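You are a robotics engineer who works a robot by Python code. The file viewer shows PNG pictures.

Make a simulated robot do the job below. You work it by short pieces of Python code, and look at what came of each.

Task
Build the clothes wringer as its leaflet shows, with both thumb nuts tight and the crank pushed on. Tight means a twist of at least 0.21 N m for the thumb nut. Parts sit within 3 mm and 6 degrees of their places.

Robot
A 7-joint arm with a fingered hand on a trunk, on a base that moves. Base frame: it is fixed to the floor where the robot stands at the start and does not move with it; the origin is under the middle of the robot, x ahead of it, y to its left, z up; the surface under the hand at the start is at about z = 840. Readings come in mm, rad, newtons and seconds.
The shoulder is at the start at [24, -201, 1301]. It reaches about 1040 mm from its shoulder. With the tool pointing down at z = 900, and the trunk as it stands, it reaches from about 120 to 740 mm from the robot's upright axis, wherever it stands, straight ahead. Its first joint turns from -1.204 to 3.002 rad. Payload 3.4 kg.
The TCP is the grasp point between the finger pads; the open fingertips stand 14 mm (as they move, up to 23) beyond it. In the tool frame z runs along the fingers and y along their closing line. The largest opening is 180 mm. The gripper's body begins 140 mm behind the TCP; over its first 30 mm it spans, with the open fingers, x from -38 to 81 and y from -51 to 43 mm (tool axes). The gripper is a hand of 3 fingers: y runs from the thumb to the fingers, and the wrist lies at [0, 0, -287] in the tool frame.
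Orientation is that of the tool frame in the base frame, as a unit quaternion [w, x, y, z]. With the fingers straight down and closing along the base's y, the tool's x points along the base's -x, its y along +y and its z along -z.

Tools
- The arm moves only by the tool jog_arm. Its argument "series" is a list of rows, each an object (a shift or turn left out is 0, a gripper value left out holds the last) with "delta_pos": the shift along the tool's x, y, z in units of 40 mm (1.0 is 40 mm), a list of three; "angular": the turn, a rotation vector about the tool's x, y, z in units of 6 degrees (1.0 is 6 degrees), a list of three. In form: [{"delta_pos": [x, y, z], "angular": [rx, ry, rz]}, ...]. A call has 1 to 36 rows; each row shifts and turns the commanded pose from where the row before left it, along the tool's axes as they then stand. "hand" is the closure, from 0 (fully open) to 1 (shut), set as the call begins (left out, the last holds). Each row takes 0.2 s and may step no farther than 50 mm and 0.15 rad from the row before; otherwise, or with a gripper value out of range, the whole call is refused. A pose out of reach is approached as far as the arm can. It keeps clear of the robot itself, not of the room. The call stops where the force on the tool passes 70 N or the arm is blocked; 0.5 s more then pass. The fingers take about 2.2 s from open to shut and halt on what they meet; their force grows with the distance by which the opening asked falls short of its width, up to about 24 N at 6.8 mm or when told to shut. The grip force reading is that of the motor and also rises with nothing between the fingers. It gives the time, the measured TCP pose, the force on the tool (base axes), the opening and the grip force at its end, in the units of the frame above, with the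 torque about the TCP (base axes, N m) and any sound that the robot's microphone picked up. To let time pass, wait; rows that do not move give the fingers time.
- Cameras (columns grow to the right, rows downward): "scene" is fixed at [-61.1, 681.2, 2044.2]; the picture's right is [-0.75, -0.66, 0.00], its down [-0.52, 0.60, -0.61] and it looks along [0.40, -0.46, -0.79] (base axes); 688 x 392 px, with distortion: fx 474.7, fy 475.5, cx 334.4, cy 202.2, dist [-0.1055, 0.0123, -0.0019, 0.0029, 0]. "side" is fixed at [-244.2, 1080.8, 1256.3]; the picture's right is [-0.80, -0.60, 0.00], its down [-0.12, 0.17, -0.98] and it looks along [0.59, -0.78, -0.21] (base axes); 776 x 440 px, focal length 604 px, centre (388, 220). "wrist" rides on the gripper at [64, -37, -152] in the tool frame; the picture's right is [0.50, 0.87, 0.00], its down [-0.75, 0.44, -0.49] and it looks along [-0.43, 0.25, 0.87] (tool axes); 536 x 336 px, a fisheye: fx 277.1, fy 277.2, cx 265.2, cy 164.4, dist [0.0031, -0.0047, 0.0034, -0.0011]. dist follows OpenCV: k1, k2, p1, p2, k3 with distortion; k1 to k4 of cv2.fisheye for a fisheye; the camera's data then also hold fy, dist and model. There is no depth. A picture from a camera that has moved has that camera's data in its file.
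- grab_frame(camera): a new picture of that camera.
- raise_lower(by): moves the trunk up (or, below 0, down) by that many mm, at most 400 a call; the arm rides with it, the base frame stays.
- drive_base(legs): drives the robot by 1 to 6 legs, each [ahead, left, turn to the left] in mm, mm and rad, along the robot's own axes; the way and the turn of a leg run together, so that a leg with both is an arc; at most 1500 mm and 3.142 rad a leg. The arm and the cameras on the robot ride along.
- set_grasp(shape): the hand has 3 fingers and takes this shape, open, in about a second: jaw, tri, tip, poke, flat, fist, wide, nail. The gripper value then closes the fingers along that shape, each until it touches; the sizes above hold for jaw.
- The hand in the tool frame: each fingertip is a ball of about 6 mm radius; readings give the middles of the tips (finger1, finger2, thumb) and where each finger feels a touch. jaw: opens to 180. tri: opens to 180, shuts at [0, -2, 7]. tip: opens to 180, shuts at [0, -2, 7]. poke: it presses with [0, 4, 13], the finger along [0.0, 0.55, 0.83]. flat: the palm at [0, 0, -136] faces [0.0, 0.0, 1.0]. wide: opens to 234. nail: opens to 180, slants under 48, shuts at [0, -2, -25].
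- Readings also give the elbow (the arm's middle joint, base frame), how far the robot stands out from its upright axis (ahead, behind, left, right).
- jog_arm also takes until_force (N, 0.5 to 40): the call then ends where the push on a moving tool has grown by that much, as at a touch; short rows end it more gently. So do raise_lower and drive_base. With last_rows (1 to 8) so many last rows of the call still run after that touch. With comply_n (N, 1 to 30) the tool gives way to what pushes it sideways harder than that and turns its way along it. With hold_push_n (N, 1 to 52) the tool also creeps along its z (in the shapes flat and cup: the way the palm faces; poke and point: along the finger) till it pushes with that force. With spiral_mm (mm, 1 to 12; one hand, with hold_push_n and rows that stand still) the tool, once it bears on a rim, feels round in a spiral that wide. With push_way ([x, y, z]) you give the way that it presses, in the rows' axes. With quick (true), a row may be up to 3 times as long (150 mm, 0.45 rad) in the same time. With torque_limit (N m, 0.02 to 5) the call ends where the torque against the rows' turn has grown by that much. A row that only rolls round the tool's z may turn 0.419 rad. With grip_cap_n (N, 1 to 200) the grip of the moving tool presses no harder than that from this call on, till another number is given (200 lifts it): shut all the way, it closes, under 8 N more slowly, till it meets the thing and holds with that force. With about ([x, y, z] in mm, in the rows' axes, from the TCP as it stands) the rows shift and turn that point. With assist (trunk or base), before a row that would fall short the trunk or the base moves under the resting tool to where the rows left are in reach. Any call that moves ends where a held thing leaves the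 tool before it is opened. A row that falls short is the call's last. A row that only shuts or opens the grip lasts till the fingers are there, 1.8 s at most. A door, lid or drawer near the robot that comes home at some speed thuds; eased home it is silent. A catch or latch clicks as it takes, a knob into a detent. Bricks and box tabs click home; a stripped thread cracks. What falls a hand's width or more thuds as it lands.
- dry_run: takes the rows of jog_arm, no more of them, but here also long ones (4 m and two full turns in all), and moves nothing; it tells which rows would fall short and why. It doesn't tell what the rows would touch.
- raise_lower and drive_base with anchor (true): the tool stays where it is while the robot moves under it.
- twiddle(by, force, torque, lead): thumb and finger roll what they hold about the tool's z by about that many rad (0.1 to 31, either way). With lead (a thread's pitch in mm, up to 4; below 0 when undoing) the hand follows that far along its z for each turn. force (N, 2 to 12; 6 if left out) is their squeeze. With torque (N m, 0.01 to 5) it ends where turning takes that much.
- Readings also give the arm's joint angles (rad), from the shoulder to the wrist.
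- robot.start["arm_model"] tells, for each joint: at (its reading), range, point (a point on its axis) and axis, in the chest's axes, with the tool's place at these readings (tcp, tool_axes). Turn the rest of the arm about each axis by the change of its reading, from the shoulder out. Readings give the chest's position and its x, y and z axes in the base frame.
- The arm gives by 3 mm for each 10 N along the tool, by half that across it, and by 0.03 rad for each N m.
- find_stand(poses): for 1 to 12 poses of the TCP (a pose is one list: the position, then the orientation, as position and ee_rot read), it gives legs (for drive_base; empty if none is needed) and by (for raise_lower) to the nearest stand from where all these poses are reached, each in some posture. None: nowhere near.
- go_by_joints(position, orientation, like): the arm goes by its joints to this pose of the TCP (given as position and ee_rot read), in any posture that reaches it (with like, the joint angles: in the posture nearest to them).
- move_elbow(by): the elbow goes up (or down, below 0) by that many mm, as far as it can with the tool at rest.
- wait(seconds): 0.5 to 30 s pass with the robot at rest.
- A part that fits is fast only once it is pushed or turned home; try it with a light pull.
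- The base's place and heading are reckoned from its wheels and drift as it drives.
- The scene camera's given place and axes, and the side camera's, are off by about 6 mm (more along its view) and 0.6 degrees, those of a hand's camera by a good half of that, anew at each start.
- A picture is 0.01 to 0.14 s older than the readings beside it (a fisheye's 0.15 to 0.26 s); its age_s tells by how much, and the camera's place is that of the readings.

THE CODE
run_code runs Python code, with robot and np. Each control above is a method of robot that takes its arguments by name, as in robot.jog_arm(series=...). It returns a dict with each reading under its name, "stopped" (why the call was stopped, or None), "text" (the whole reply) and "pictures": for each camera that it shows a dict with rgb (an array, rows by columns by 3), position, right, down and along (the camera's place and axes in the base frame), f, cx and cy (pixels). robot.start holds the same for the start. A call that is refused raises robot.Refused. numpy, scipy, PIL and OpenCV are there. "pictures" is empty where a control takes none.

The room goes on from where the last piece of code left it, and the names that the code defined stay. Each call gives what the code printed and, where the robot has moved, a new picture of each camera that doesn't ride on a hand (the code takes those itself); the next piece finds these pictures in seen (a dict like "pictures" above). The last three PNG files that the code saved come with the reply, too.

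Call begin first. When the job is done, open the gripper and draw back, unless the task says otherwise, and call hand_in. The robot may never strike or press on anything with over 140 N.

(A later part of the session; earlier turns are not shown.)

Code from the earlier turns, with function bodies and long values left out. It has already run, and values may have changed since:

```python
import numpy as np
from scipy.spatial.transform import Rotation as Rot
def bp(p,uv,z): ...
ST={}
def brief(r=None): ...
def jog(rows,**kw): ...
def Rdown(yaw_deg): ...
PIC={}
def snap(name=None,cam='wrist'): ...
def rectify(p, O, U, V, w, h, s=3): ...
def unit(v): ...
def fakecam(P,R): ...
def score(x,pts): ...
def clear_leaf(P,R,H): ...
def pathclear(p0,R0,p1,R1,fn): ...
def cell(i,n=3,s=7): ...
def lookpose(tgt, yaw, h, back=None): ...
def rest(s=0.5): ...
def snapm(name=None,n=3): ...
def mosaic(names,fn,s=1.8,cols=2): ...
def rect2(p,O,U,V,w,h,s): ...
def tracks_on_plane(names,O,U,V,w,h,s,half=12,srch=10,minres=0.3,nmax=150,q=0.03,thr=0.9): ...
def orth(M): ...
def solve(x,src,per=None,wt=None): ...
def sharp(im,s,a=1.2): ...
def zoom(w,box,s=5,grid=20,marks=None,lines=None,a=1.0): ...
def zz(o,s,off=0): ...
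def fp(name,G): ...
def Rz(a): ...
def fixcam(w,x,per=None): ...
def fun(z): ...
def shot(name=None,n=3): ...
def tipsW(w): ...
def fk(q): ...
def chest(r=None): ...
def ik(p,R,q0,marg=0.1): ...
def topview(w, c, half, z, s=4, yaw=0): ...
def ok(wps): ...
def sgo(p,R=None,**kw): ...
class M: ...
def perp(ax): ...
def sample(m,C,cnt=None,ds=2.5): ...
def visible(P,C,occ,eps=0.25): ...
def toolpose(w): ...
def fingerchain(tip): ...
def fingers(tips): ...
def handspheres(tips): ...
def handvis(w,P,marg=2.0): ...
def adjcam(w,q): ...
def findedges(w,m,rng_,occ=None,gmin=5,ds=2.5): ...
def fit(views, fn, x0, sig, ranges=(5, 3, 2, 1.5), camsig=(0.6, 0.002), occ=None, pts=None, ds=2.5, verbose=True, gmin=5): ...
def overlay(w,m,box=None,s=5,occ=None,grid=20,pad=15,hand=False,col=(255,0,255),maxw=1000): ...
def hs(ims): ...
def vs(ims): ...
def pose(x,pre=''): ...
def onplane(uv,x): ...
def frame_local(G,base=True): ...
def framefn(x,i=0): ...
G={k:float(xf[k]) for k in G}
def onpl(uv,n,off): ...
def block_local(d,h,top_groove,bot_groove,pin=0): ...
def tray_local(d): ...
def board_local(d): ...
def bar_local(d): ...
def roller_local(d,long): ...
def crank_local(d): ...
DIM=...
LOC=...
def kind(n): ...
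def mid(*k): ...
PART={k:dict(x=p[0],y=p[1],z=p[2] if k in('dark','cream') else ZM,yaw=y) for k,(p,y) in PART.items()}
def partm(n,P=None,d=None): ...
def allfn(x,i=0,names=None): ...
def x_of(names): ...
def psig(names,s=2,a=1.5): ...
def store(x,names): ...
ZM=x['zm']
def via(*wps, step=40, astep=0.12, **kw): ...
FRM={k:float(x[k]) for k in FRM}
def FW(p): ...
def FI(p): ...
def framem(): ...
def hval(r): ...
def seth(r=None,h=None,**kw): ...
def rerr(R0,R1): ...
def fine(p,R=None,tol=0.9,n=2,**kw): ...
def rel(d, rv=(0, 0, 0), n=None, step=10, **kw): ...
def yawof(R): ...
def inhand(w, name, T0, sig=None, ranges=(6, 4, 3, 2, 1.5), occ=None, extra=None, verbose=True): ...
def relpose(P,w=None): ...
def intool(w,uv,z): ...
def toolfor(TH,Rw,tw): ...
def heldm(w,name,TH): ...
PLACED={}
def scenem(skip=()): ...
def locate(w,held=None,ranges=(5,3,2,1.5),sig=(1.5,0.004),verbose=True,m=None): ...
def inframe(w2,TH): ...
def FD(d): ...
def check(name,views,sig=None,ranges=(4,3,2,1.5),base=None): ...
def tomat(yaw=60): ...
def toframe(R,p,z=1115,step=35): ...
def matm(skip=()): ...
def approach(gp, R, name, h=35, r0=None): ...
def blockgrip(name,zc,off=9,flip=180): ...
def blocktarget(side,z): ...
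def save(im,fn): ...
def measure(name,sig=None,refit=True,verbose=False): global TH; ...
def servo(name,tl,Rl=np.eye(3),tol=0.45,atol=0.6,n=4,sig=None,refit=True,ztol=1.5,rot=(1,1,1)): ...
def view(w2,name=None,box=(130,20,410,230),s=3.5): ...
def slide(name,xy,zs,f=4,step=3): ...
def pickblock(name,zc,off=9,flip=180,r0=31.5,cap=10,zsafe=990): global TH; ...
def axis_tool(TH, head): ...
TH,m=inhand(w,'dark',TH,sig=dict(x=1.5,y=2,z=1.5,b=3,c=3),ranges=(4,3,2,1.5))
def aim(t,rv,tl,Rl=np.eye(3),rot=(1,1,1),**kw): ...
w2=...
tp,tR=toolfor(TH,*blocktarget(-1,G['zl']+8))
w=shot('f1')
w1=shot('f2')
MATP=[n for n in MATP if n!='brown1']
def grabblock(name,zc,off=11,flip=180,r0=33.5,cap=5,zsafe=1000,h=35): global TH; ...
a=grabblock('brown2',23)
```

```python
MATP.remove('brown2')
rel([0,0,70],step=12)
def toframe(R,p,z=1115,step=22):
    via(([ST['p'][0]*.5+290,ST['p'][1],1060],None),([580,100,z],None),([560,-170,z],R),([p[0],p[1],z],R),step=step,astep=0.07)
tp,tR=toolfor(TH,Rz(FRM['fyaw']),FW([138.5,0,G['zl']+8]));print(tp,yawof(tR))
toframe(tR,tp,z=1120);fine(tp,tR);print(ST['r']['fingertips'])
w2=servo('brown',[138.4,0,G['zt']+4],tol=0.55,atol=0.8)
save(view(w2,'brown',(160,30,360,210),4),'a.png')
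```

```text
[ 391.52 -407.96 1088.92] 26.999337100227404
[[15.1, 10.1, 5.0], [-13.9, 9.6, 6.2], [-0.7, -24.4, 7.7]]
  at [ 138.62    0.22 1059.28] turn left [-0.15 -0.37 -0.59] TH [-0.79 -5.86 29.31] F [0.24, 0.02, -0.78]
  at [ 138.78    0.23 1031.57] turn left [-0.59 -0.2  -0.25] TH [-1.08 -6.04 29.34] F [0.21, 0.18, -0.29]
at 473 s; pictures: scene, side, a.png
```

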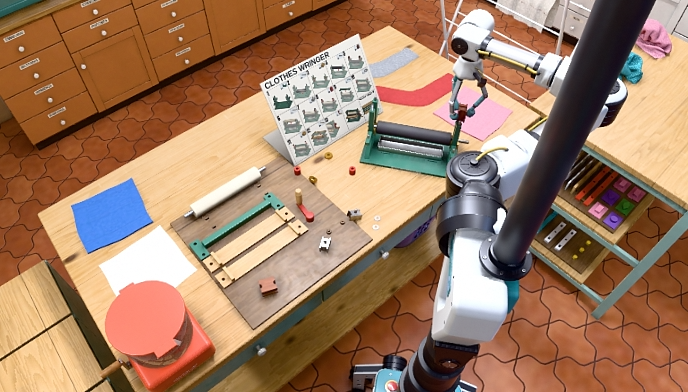

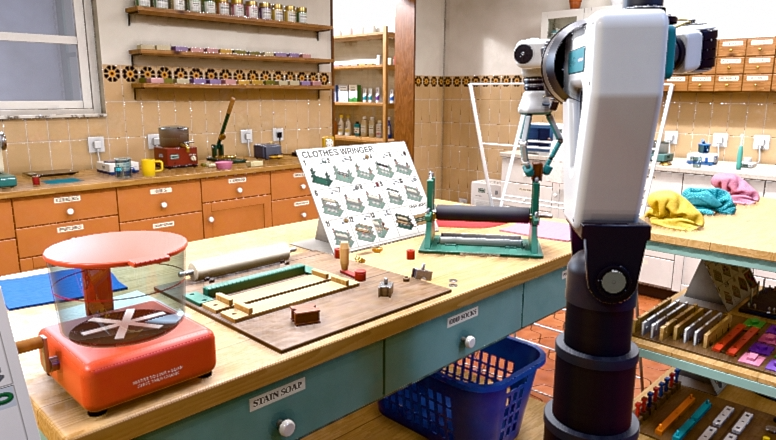

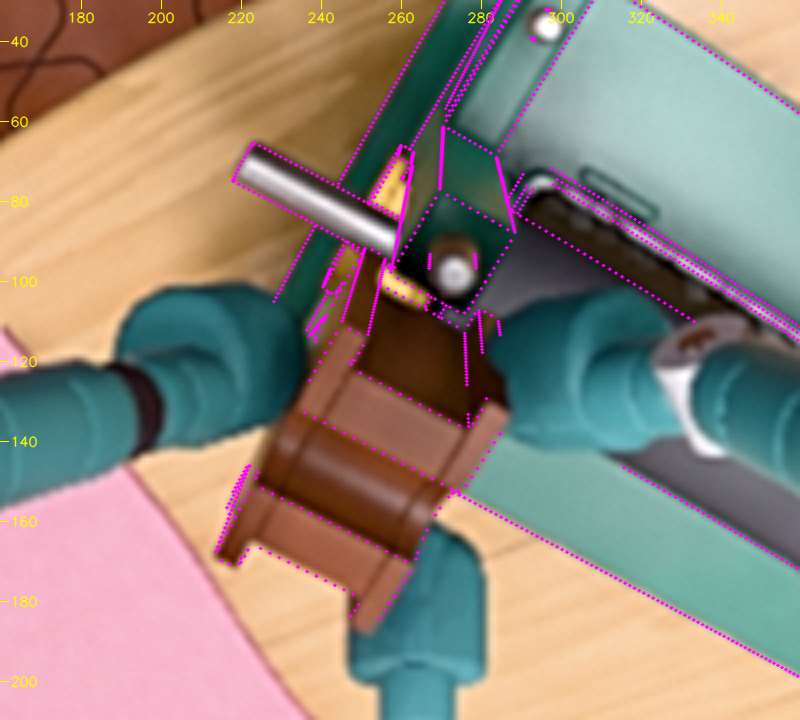

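```python
w3=slide('brown',(138.5,0),[1014,990,965,950,940,934],step=2,f=2.5);brief()
save(view(w3,'brown',(130,20,410,260),3),'a.png')
```

```text
z 1014 -> [ 138.66   -0.02 1013.19] [0.48 0.44 0.04] F [0.49, -0.01, -0.32] 
  z 990 -> [137.4   0.2 991. ] [ 0.77  0.13 -0.09] F [0.04, 0.07, -0.57] 
  z 965 -> [137.25   0.17 964.93] [ 0.81  0.58 -0.02] F [0.03, 0.42, -0.47] 
  z 950 -> [137.42   0.72 949.54] [ 0.98  0.99 -0.05] F [-0.09, 0.13, -0.5] 
  z 940 -> [138.17   0.11 940.45] [ 0.44  0.13 -0.19] F [0.47, -0.07, 0.31] 
  z 934 -> [138.1    0.37 939.64] [ 0.75  0.28 -0.15] F [0.63, 0.11, 1.0] STOP
t=490.1 p=[390.3, -408.8, 968.0] z=[-0.03 -0.03 -1.  ] y=[ 0.89  0.46 -0.03] F=[0.1, 0.1, 0.1] T=[0.02, 0.03, -0.01] w=30.0 ff=5.2 {'mean force': [0.63, 0.11, 1.0], 'touch': [[11.6, 7.6, 7.1], [-11.6, 8.5, 7.0], [-0.6, -18.7, 7.5]]}
at 490 s; pictures: scene, side, a.png
```

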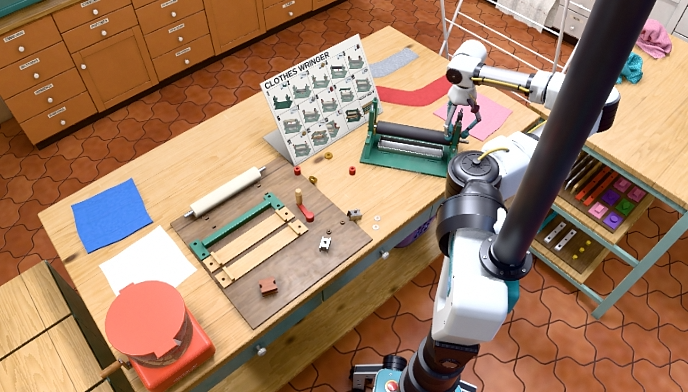

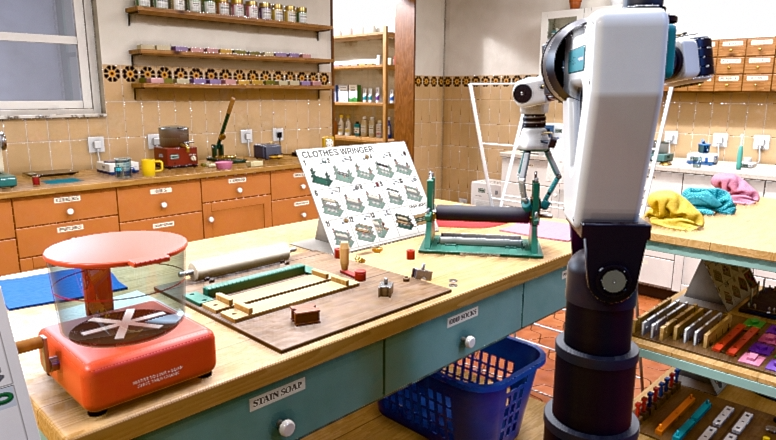

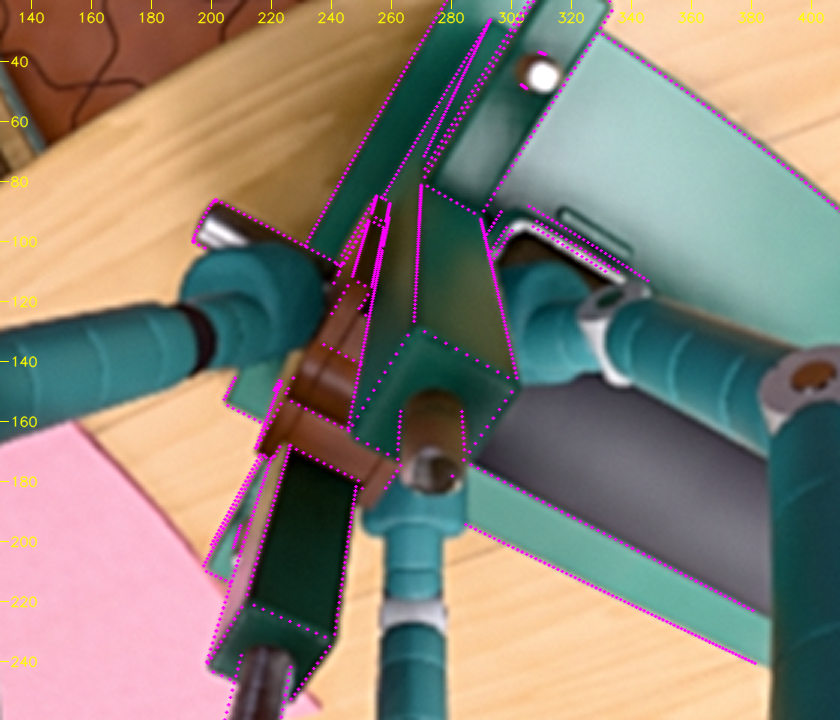

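```python
rel([0,0,1]);seth(33);rel([0,0,40],step=10);w=shot('c1');rel([0,0,85],step=20);seth(h=0)
sgo(FW([60,0,1095]),Rdown(-63));w1=shot('c2')
PLACED['brown2']=(np.eye(3),np.array([138,0,936.5]))
x,ws,m,o=check('brown2',[w,w1],sig=dict(x=2,y=1,z=3,a=1,b=1,c=2))
a=hs([overlay(ws[0],m+o,box=(200,60,330,190),s=4),overlay(ws[1],m+o,box=(170,110,300,240),s=4)])
# the fallen block: corners of its upper face
f=zz((170,60),4);g=lambda x,y:f(x,y-654);h=lambda x,y:f(x-764,y-654)
c1=np.array([bp(PIC['f1'],g(*p),ZM+25.4) for p in[(541,785),(655,932),(524,1027),(405,888)]]);c2=np.array([bp(PIC['f2'],h(*p),ZM+25.4) for p in[(950,810),(1088,910),(978,1048),(843,955)]]);print(c1,c2)
u=unit(c1[1]+c1[2]-c1[0]-c1[3]);ya=np.degrees(np.arctan2(u[1],u[0]));print(ya)
def lyR(yaw): return Rz(yaw)@np.array([[0,0,1],[0,-1,0],[1,0,0.]])
def lyfn(x,i=0):
    R=lyR(x['yaw']);return LOC['brown'](DIM).tf(R,np.array([x['x'],x['y'],ZM+12.7])-R[:,2]*22.2)
LY,ws=fit([PIC['f1'],PIC['f2']],lyfn,dict(x=c1[:,0].mean(),y=c1[:,1].mean(),yaw=ya),dict(x=2,y=2,yaw=3),ds=1.5)
save(hs([a,overlay(ws[0],lyfn(LY),s=5)]),'a.png')
```

```text
fit x=138.53(0.18) y=-0.72(0.29) z=937.18(0.31) a=-0.32(0.43) b=-0.36(0.29) c=-0.57(0.24) | n=271 med=0.19
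[[466.75 329.4  875.17]
 [488.15 368.95 875.17]
 [522.19 350.52 875.17]
 [500.2  310.85 875.17]] [[489.85 369.4  875.17]
 [523.75 350.66 875.17]
 [502.72 311.06 875.17]
 [468.02 330.55 875.17]]
61.28901442128267
fit x=495.01(0.44) y=340.07(0.45) yaw=60.87(0.22) | n=620 med=0.31
at 501 s; pictures: scene, side, a.png
```

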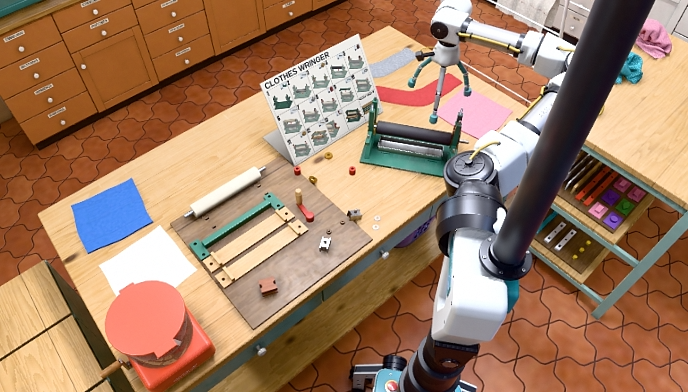

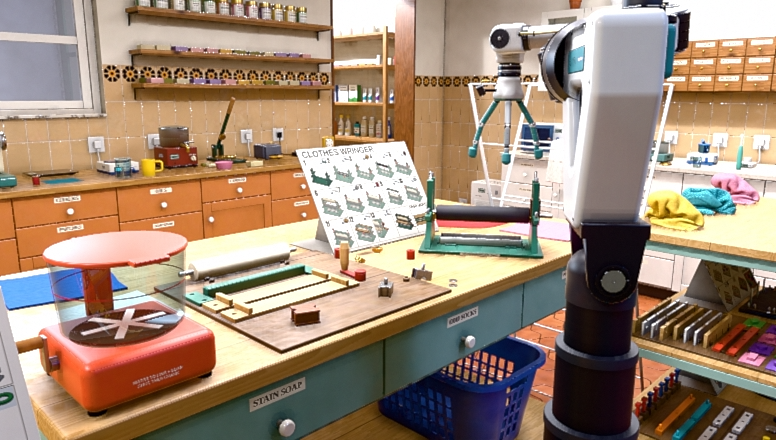

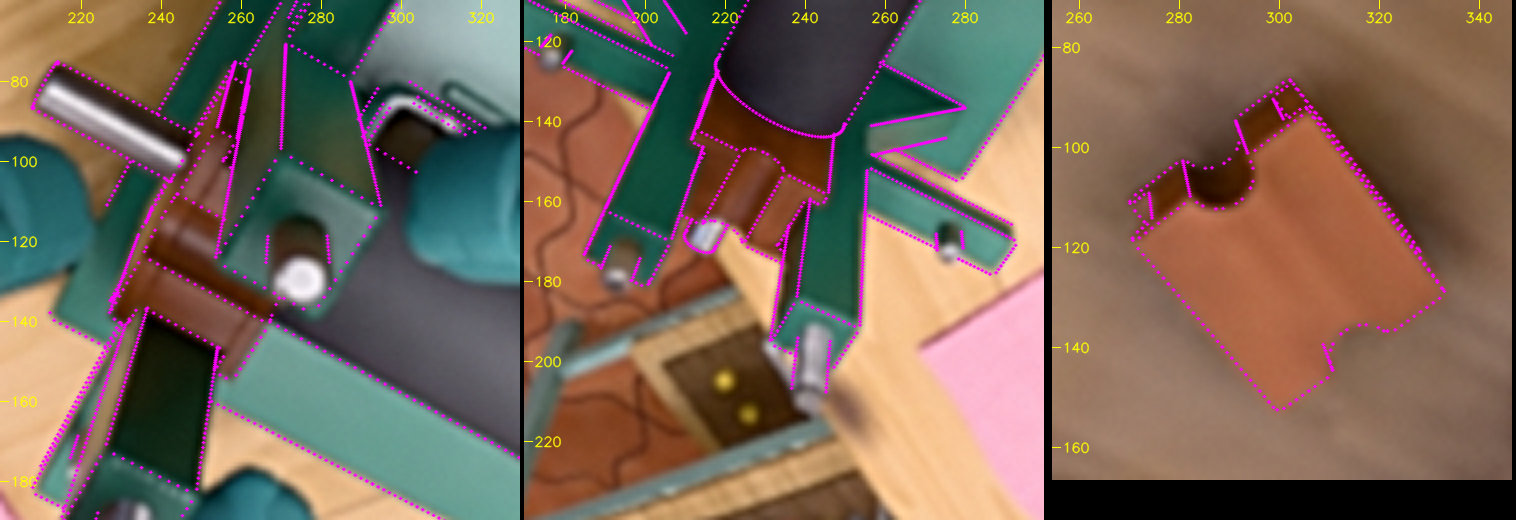

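```python
PLACED['brown2']=(np.eye(3),np.array([138.4,-0.3,937.0]))
tomat(61);sgo([500,340,960],Rdown(60.9))
def Rtilt(yaw,th): return Rdown(yaw)@Rot.from_rotvec([np.radians(th),0,0]).as_matrix()
print(Rtilt(205,69))
def armpts(q,r=None):
    cP,cR=chest(r);p,R,pts,_=fk(q);return pts@cR.T+cP
for yaw,pos in [(190,[540,360]),(205,[530,370]),(225,[530,380]),(245,[520,390]),(262,[520,390])]:
    Rf=Rtilt(yaw,69)
    good=ok([([500,340,960],Rdown((61+yaw)/2)),([*pos,960],Rdown(yaw)),([*pos,930],Rf),([*pos,875],Rf)])
    cP,cR=chest();q,e=ik(cR.T@(np.array([*pos,875])-cP),cR.T@Rf,np.array([1.2,0.8,-1.4,2,1.2,-1.2,-2.2]));print(yaw,good,q,round(e,1),armpts(q)[[3,5]].round(0).tolist())
```

```text
[[ 0.42 -0.32  0.85]
 [-0.91 -0.15  0.39]
 [ 0.   -0.93 -0.36]]
190 True [ 0.45  0.55 -1.45  1.92 -0.68 -1.67 -1.39] 0.0 [[355.0, -37.0, 991.0], [276.0, 313.0, 978.0]]
205 True [ 0.57  0.73 -1.63  2.02 -0.68 -1.46 -1.32] 0.0 [[395.0, -80.0, 1039.0], [287.0, 257.0, 978.0]]
225 True [ 0.45  0.93 -1.45  2.02 -0.8  -0.92 -1.37] 0.0 [[381.0, -153.0, 1071.0], [340.0, 190.0, 978.0]]
245 True [ 0.35  1.03 -1.2   1.92 -1.01 -0.34 -1.26] 0.0 [[370.0, -189.0, 1095.0], [407.0, 147.0, 978.0]]
262 True [ 0.27  1.03 -1.04  1.94  0.04  0.02 -2.43] 0.0 [[359.0, -197.0, 1092.0], [483.0, 124.0, 978.0]]
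at 510 s; pictures: scene, side
```

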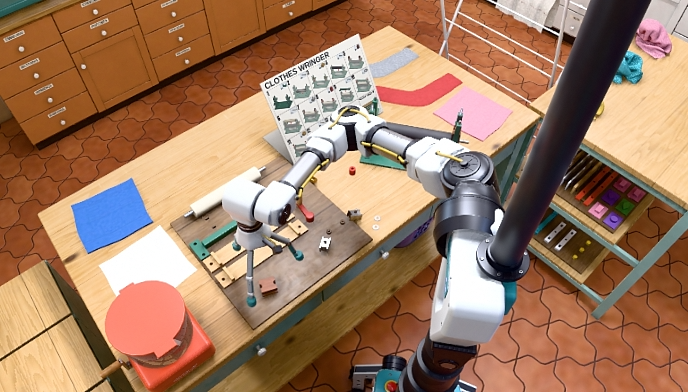

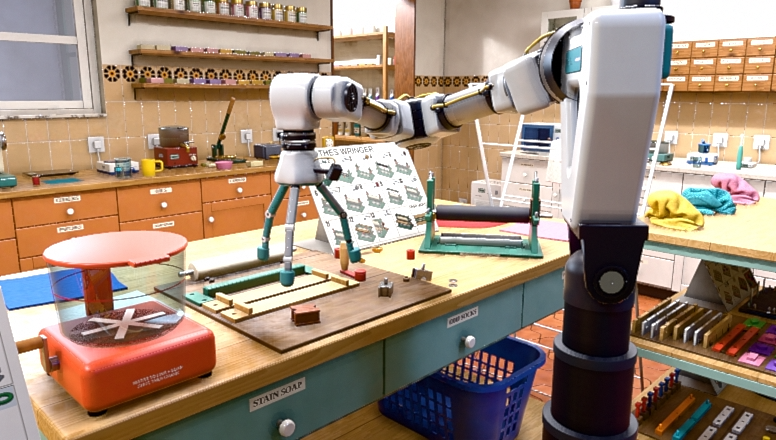

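```python
seth(32.5)
R=Rdown(LY['yaw']);gp=np.array([LY['x'],LY['y'],ZM+12+7])-R[:,1]*1.5
fine(gp+[0,0,35],R);w=shot('f3')
x,_=fit([w],lyfn,LY,dict(x=2,y=2,yaw=2),camsig=None,ds=1.5)
p,Rt=toolpose(w);R=Rdown(x['yaw']);d=np.array([x['x'],x['y'],gp[2]])-R[:,1]*1.5-p;print(d)
r=rel(d,rerr(Rt,R),step=8,until_force=3);brief()
if not r['stopped']:
    r=jog([{}]*12,hand=1.0,grip_cap_n=5);brief();print(r['fingertips']);w=shot('f4')
    rel([0,0,10],step=5);rest(1);w1=shot('f5');brief();print(ST['r']['fingertips'])
    Rl=np.array([[0,1,0],[0,0,-1],[-1,0,0.]]);T0=(Rl,np.array([0,23.,6.3]));print(np.linalg.det(Rl))
    TH,m=inhand(w1,'brown',T0,sig=dict(x=2,y=3,z=1,a=3,b=3,c=4));print(TH)
    save(hs([zoom(w,(190,70,340,200),5),overlay(w1,m,box=(190,70,340,200),s=5)]),'a.png')
```

```text
fit x=493.62(0.09) y=340.43(0.09) yaw=60.77(0.27) | n=237 med=0.32
[ -0.45  -0.11 -34.44]
t=518.1 p=[493.0, 338.0, 868.6] z=[ 0.01 -0.   -1.  ] y=[0.49 0.87 0.  ] F=[-0.2, -0.9, -0.2] T=[-0.01, 0.04, 0.0] w=51.7 ff=0.0 {"joints allow a turn about the tool's z of": [2.443, -3.84]}
t=521.2 p=[493.0, 337.9, 868.2] z=[ 0.01 -0.   -1.  ] y=[0.49 0.87 0.  ] F=[-0.2, -0.3, 0.0] T=[0.01, 0.01, 0.03] w=27.9 ff=5.8 {'mean force': [0.08, 0.05, -0.16], 'touch': [[16.3, 11.3, 5.5], [-14.9, 10.8, 5.9], [-1.1, -12.7, 6.9]], "joints allow a turn about the tool's z of": [2.443, -3.84]}
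[[19.1, 10.8, 7.4], [-18.7, 10.2, 6.6], [-0.3, -15.6, 7.8]]
t=524.3 p=[494.8, 338.0, 877.8] z=[ 0.01 -0.   -1.  ] y=[0.49 0.87 0.  ] F=[-0.5, -0.2, -0.6] T=[0.02, -0.01, 0.02] w=27.5 ff=5.2 {'mean force': [0.01, 0.56, -0.32], 'touch': [[16.2, 10.2, 6.5], [-14.9, 11.5, 5.6], [-1.1, -12.0, 7.1]]}
[[19.1, 10.8, 7.4], [-18.7, 10.2, 6.6], [0.3, -17.1, 7.5]]
1.0
fit x=-0.36(0.37) y=4.69(0.27) z=-0.16(0.63) a=0.27(0.98) b=-0.63(0.85) c=0.44(0.40) | n=94 med=0.46
(array([[ 0.01,  1.  ,  0.01],
       [ 0.  ,  0.01, -1.  ],
       [-1.  ,  0.01, -0.  ]]), array([-0.36, 27.69,  6.14]))
at 524 s; pictures: scene, side, a.png
```

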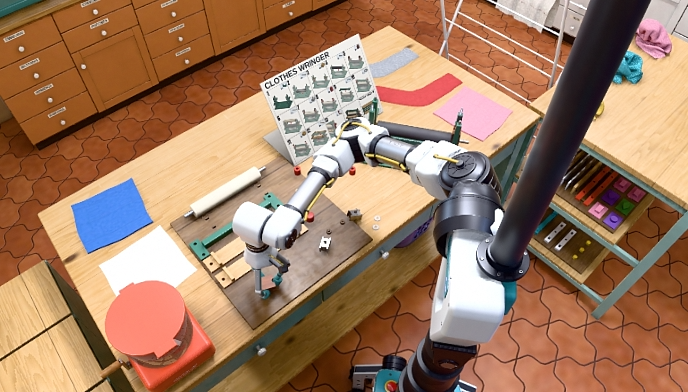

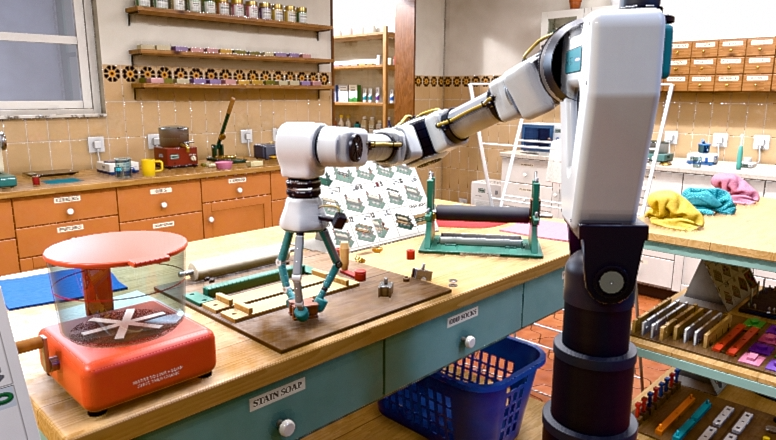

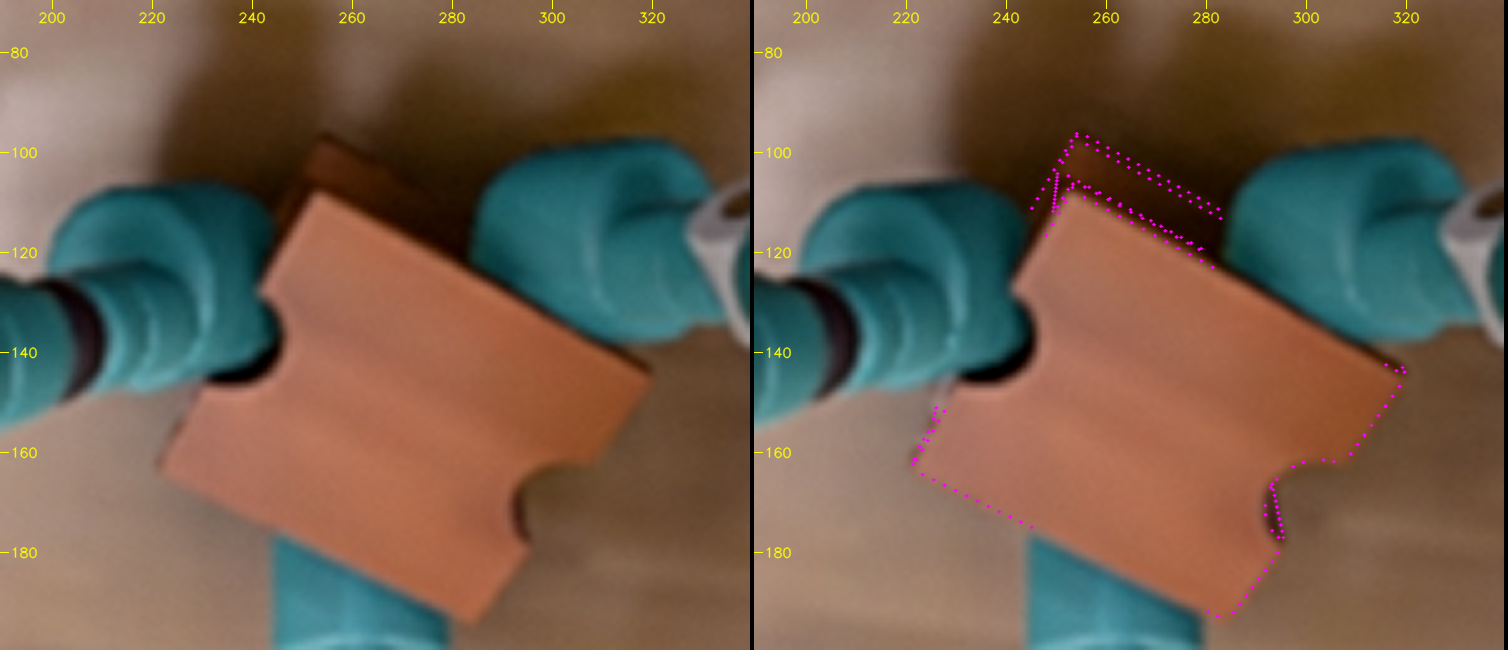

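```python
via(([505,360,910],None),([505,365,910],Rdown(140)),([505,370,910],Rdown(212)),step=15,astep=0.08);brief();print(ST['r']['elbow'],ST['r']['joint angles'])
for th in (25,50):
    sgo([515,375,910],Rtilt(212,th),astep=0.06);print(th,ST['r']['elbow'],ST['r']['joint angles'],ST['r'].get('touch'),armpts(ST['r']['joint angles'])[[4,5]].round(0).tolist())
```

```text
t=532.8 p=[504.1, 371.0, 910.7] z=[-0.01  0.01 -1.  ] y=[-0.85 -0.53  0.  ] F=[0.3, -0.3, -0.5] T=[-0.02, -0.03, 0.01] w=27.2 ff=4.8 {'touch': [[16.4, 10.7, 6.6], [-14.6, 10.6, 6.1], [-1.5, -12.5, 7.5]], "joints allow a turn about the tool's z of": [4.887, -1.222]}
[512.6, 3.0, 1217.5] [1.318, 0.679, -1.529, 2.032, 1.328, -1.546, -1.824]
25 [496.8, -41.9, 1186.9] [1.206, 0.782, -1.662, 2.299, 0.689, -1.478, -1.59] [[16.0, 10.7, 6.4], [-15.3, 11.1, 5.9], [-0.7, -12.6, 7.3]] [[469.0, 73.0, 1165.0], [405.0, 315.0, 1173.0]]
50 [471.9, -67.3, 1133.1] [1.004, 0.812, -1.845, 2.321, -0.091, -1.482, -1.403] [[16.1, 11.7, 5.9], [-14.5, 11.2, 5.9], [-1.5, -11.3, 6.1]] [[430.0, 37.0, 1092.0], [325.0, 264.0, 1096.0]]
at 537 s; pictures: scene, side
```

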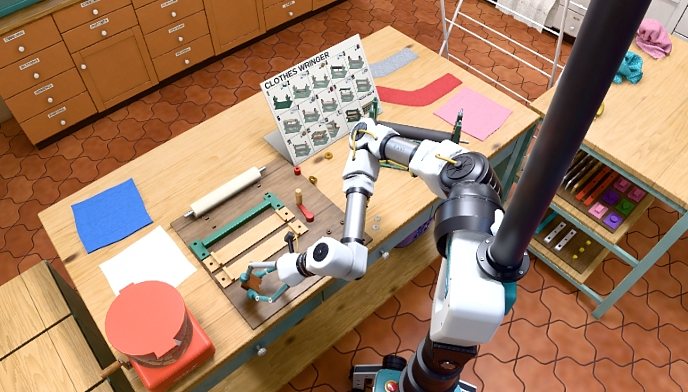

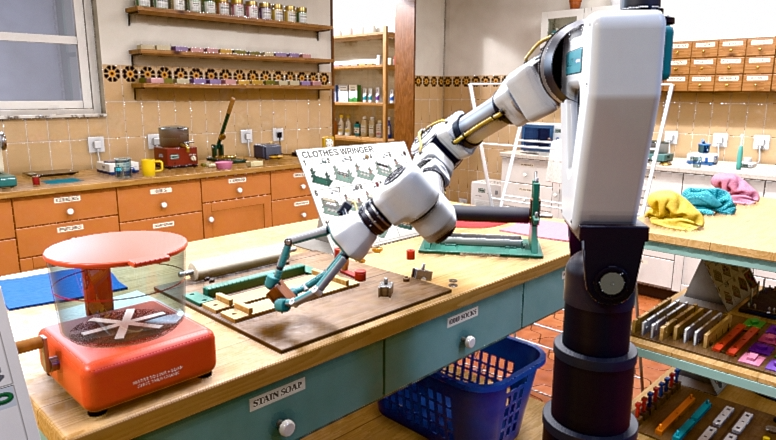

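```python
sgo([520,378,910],Rtilt(212,73),astep=0.05);print(ST['r']['elbow'],armpts(ST['r']['joint angles'])[[4,5]].round(0).tolist())
w=shot('f6');TH,m=inhand(w,'brown',TH,sig=dict(x=1,y=1,z=1,a=3,b=3,c=3));print(TH[1],(ST['R']@TH[0])[:,2])
r=rel([0,0,-34],step=1.5,until_force=2.5);rest();brief();print(ST['r']['elbow'])
save(zoom(snap(cam='side'),(230,200,480,360),5),'a.png')
```

```text
[448.0, -68.8, 1093.7] [[406.0, 22.0, 1028.0], [281.0, 237.0, 997.0]]
fit x=0.09(0.23) y=0.46(0.17) z=-0.26(0.54) a=0.40(0.65) b=-0.57(0.53) c=-0.09(0.32) | n=105 med=0.20
[-0.27 28.15  5.88] [0.24 0.15 0.96]
t=545.5 p=[519.0, 377.0, 879.7] z=[ 0.81  0.51 -0.29] y=[-0.25 -0.16 -0.96] F=[0.0, -0.6, 0.5] T=[-0.02, 0.02, -0.04] w=27.3 ff=5.0 {'mean force': [-0.3, -0.25, 0.62], 'touch': [[15.5, 10.8, 6.2], [-15.7, 9.6, 6.0], [-2.0, -11.8, 7.1]]}
[439.3, -66.2, 1082.0]
at 546 s; pictures: scene, side, a.png
```

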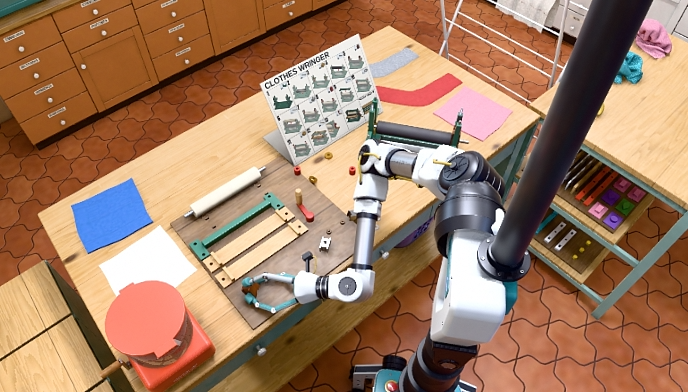

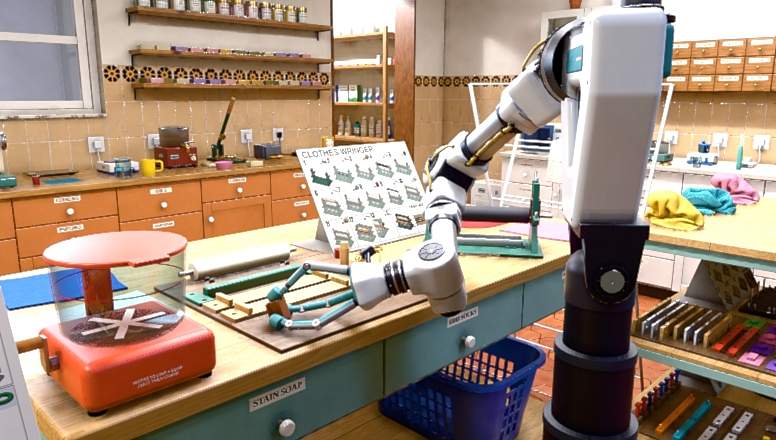

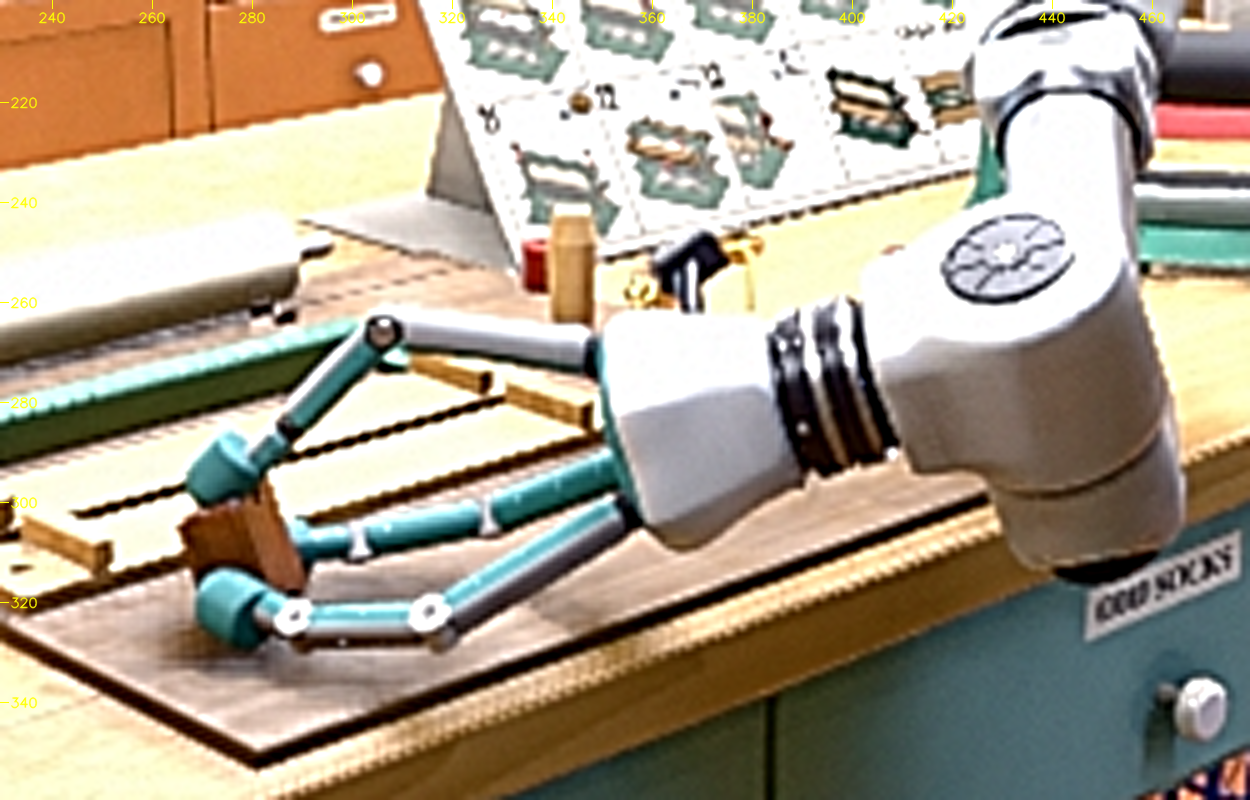

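```python
rel([0,0,1.5]);seth(27);brief();seth(32);brief();w=shot('f7')
rel([0,0,8],step=4);seth(38);brief()
r=rel(-ST['R'][:,2]*50+[0,0,20],step=6);w1=shot('f8')
save(hs([zoom(w,(170,50,360,230),4),zoom(w1,(170,50,360,230),4)]),'a.png')
```

```text
t=547.6 p=[517.8, 377.6, 881.8] z=[ 0.81  0.51 -0.29] y=[-0.25 -0.16 -0.96] F=[-0.1, -0.9, 0.0] T=[0.01, -0.01, -0.05] w=42.5 ff=0.0 {'mean force': [0.1, 0.09, -0.05]}
t=548.7 p=[517.8, 377.6, 881.8] z=[ 0.81  0.51 -0.29] y=[-0.25 -0.16 -0.96] F=[-0.7, 0.5, 0.6] T=[0.0, 0.0, 0.02] w=52.4 ff=0.1 {'mean force': [0.14, -0.2, 0.17]}
t=551.3 p=[519.3, 376.6, 890.2] z=[ 0.81  0.51 -0.29] y=[-0.25 -0.16 -0.96] F=[-0.4, -0.4, 0.0] T=[-0.01, -0.01, 0.02] w=63.8 ff=0.1 {'mean force': [0.24, -0.16, -0.4]}
at 554 s; pictures: scene, side, a.png
```

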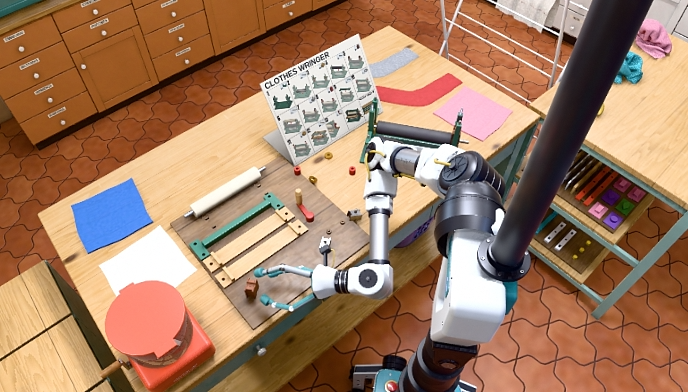

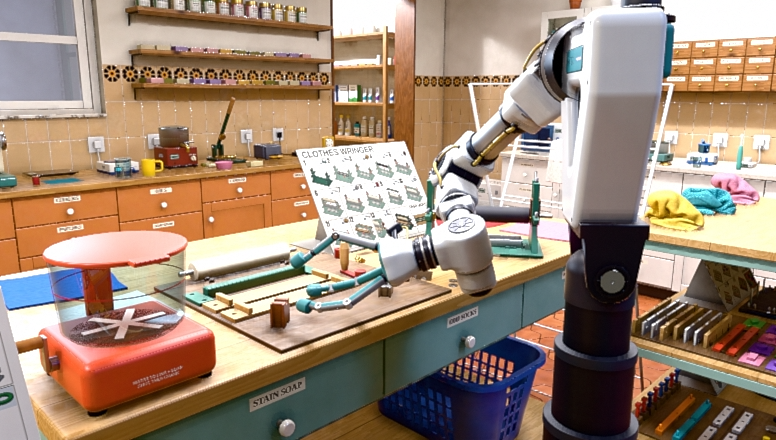

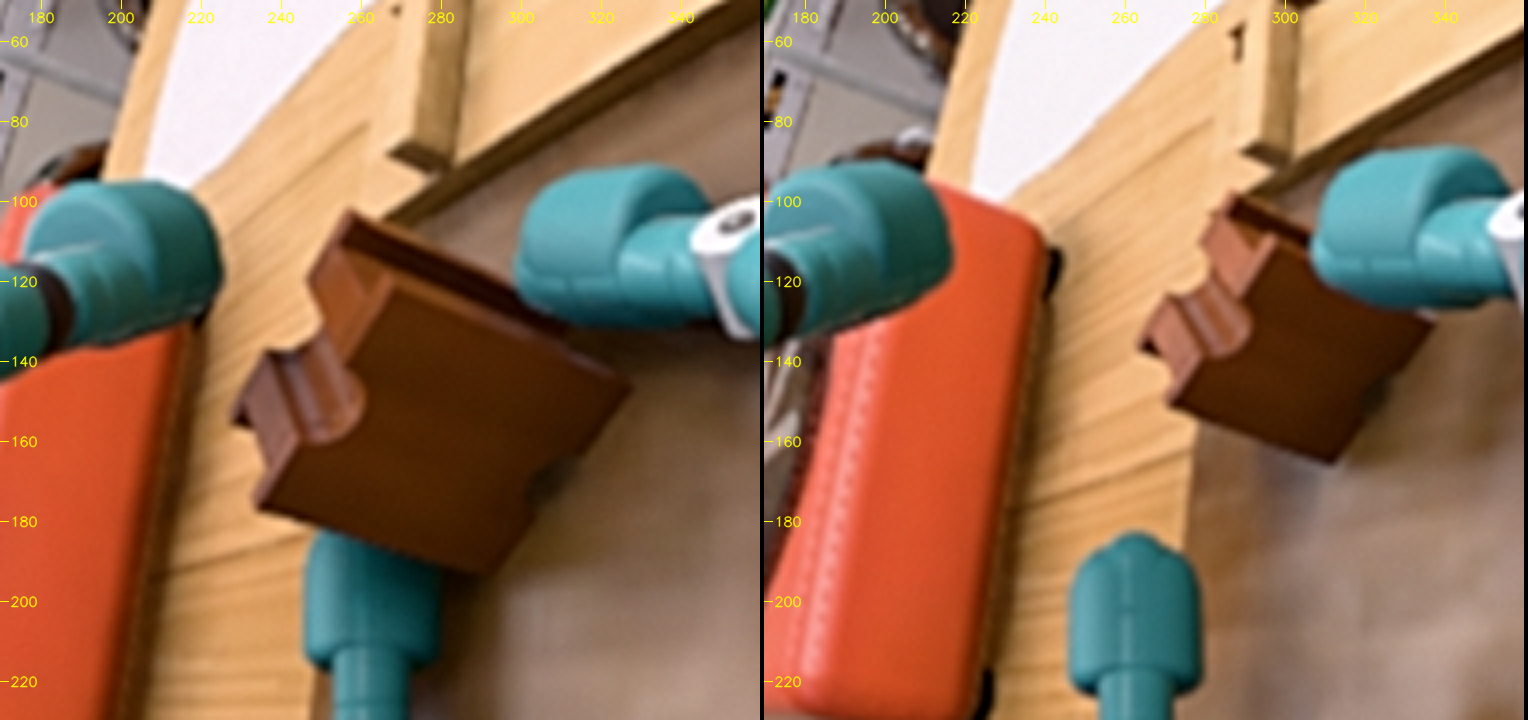

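```python
via((ST['p']+[10,0,40],None),([520,375,960],Rtilt(212,40)),([520,375,960],Rdown(212)),([520,375,960],Rdown(120)),([520,375,950],Rdown(32)),astep=0.09)
print(ST['r']['elbow'],ST['r']['joint angles'])
w=shot('f9')
PART['brown1']=dict(x=517,y=377,z=ZM,yaw=212)
x,ws=fit([PIC['f7'],PIC['f8'],w],lambda x,i:partm('brown1',x),PART['brown1'],dict(x=4,y=4,yaw=4),ranges=(8,5,3,2,1.5),ds=1.5)
PART['brown1']=x;MATP.append('brown1')
save(hs([overlay(v,partm('brown1'),s=4) for v in ws]),'a.png')
```

```text
[500.2, 12.5, 1171.1] [1.15, 0.632, -1.225, 2.002, 1.279, -1.777, 1.244]
fit x=518.77(0.37) y=377.58(0.39) yaw=212.40(0.20) | n=791 med=0.23
at 566 s; pictures: scene, side, a.png
```

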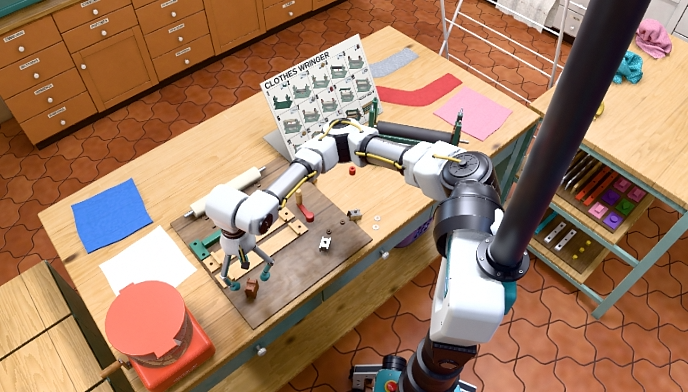

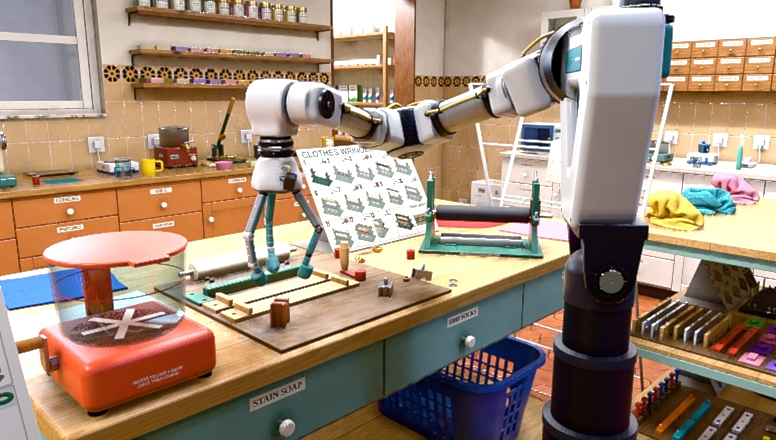

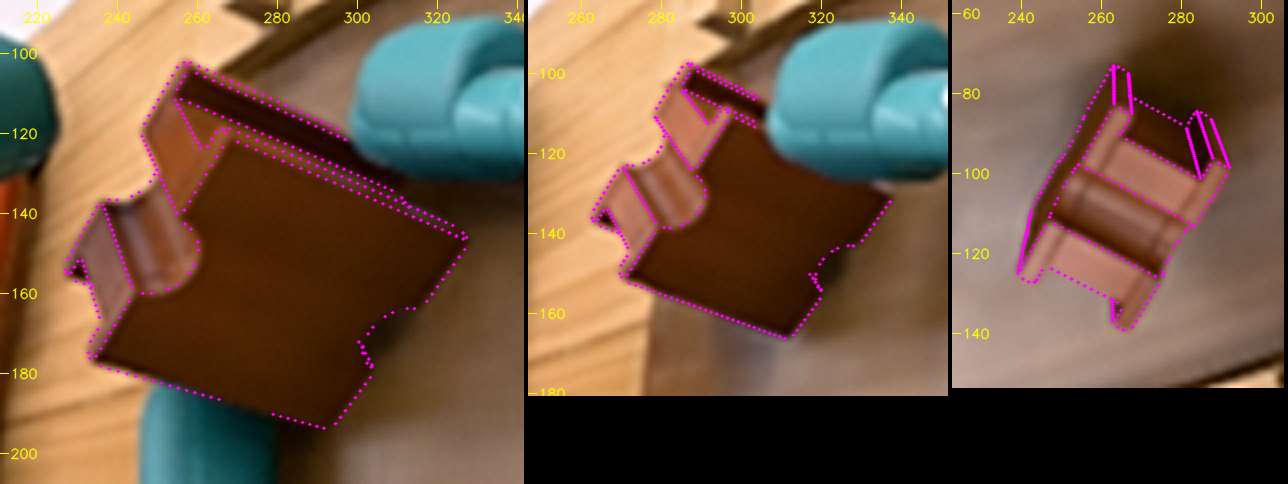

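```python
old=PIC['a_brown1'];old2=PIC['a_brown2']
a=grabblock('brown1',25,zsafe=950)
def face(w,P):
    R,t=pose(P);im=rectify(dict(w,rgb=w['rgb'].astype(np.float32)),t+R@[-15,-22,44.4],R[:,0],R[:,1],30,44,12);m=im[100:400,60:300].mean((0,1));return np.clip((im-m)*3+m,0,255).astype(np.uint8)
save(hs([a,face(old,dict(x=452.57,y=300.01,z=ZM,yaw=262.2)),face(PIC['a_brown1'],PART['brown1']),face(old2,PART['brown2'])]),'a.png')
```

```text
fit  | n=1552 med=0.20
fit x=519.58(0.08) y=377.16(0.07) yaw=212.11(0.27) | n=259 med=0.22
way [  2.34   0.39 -34.62] turn [-0.22  0.17 -0.18]
t=576.1 p=[529.5, 382.6, 881.5] z=[-0.   -0.01 -1.  ] y=[ 0.84  0.54 -0.01] F=[0.6, 0.0, -0.2] T=[-0.03, -0.01, -0.03] w=32.4 ff=5.5 {'mean force': [0.09, -0.05, -0.14], 'touch': [[14.5, 5.6, 6.0], [-13.9, 6.2, 6.3], [-0.2, -18.4, 6.9]], "joints allow a turn about the tool's z of": [1.92, -4.189]}
[[14.4, 10.9, 6.5], [-14.3, 11.2, 6.6], [0.0, -23.4, 7.1]]
fit x=0.45(0.48) y=0.57(0.29) z=0.03(0.64) a=-0.24(0.38) b=0.12(0.44) c=-0.02(0.35) | n=106 med=0.31
fit x=0.34(0.56) y=0.36(0.34) z=0.03(0.52) a=-0.60(0.47) b=0.48(0.66) c=0.00(0.32) | n=106 med=0.21
[ 0.43 -5.42 32.42] [[14.4, 10.9, 6.5], [-14.3, 11.2, 6.6], [0.0, -23.4, 7.1]] [[13.7, 5.6, 5.9], [-14.3, 5.7, 6.5], [-0.7, -19.3, 7.2]] 5.1 32.4
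fit x=0.13(0.53) y=-0.01(0.32) z=-0.06(0.52) a=-0.04(0.45) b=0.13(0.62) c=0.07(0.32) | n=106 med=0.19
[ 0.56 -5.43 32.36] [[14.4, 10.9, 6.5], [-14.3, 11.2, 6.6], [0.0, -23.4, 7.1]] [[14.8, 6.2, 6.0], [-13.8, 6.3, 6.2], [0.5, -19.0, 6.6]] 5.1 32.4
fit x=0.12(0.52) y=0.01(0.32) z=0.04(0.51) a=-0.00(0.44) b=0.18(0.61) c=-0.11(0.32) | n=108 med=0.19
[ 0.68 -5.41 32.4 ] [[14.4, 10.9, 6.5], [-14.3, 11.2, 6.6], [0.0, -23.4, 7.1]] [[14.6, 5.7, 6.1], [-13.7, 6.2, 6.2], [0.0, -19.2, 7.0]] 4.6 32.4
at 588 s; pictures: scene, side, a.png
```

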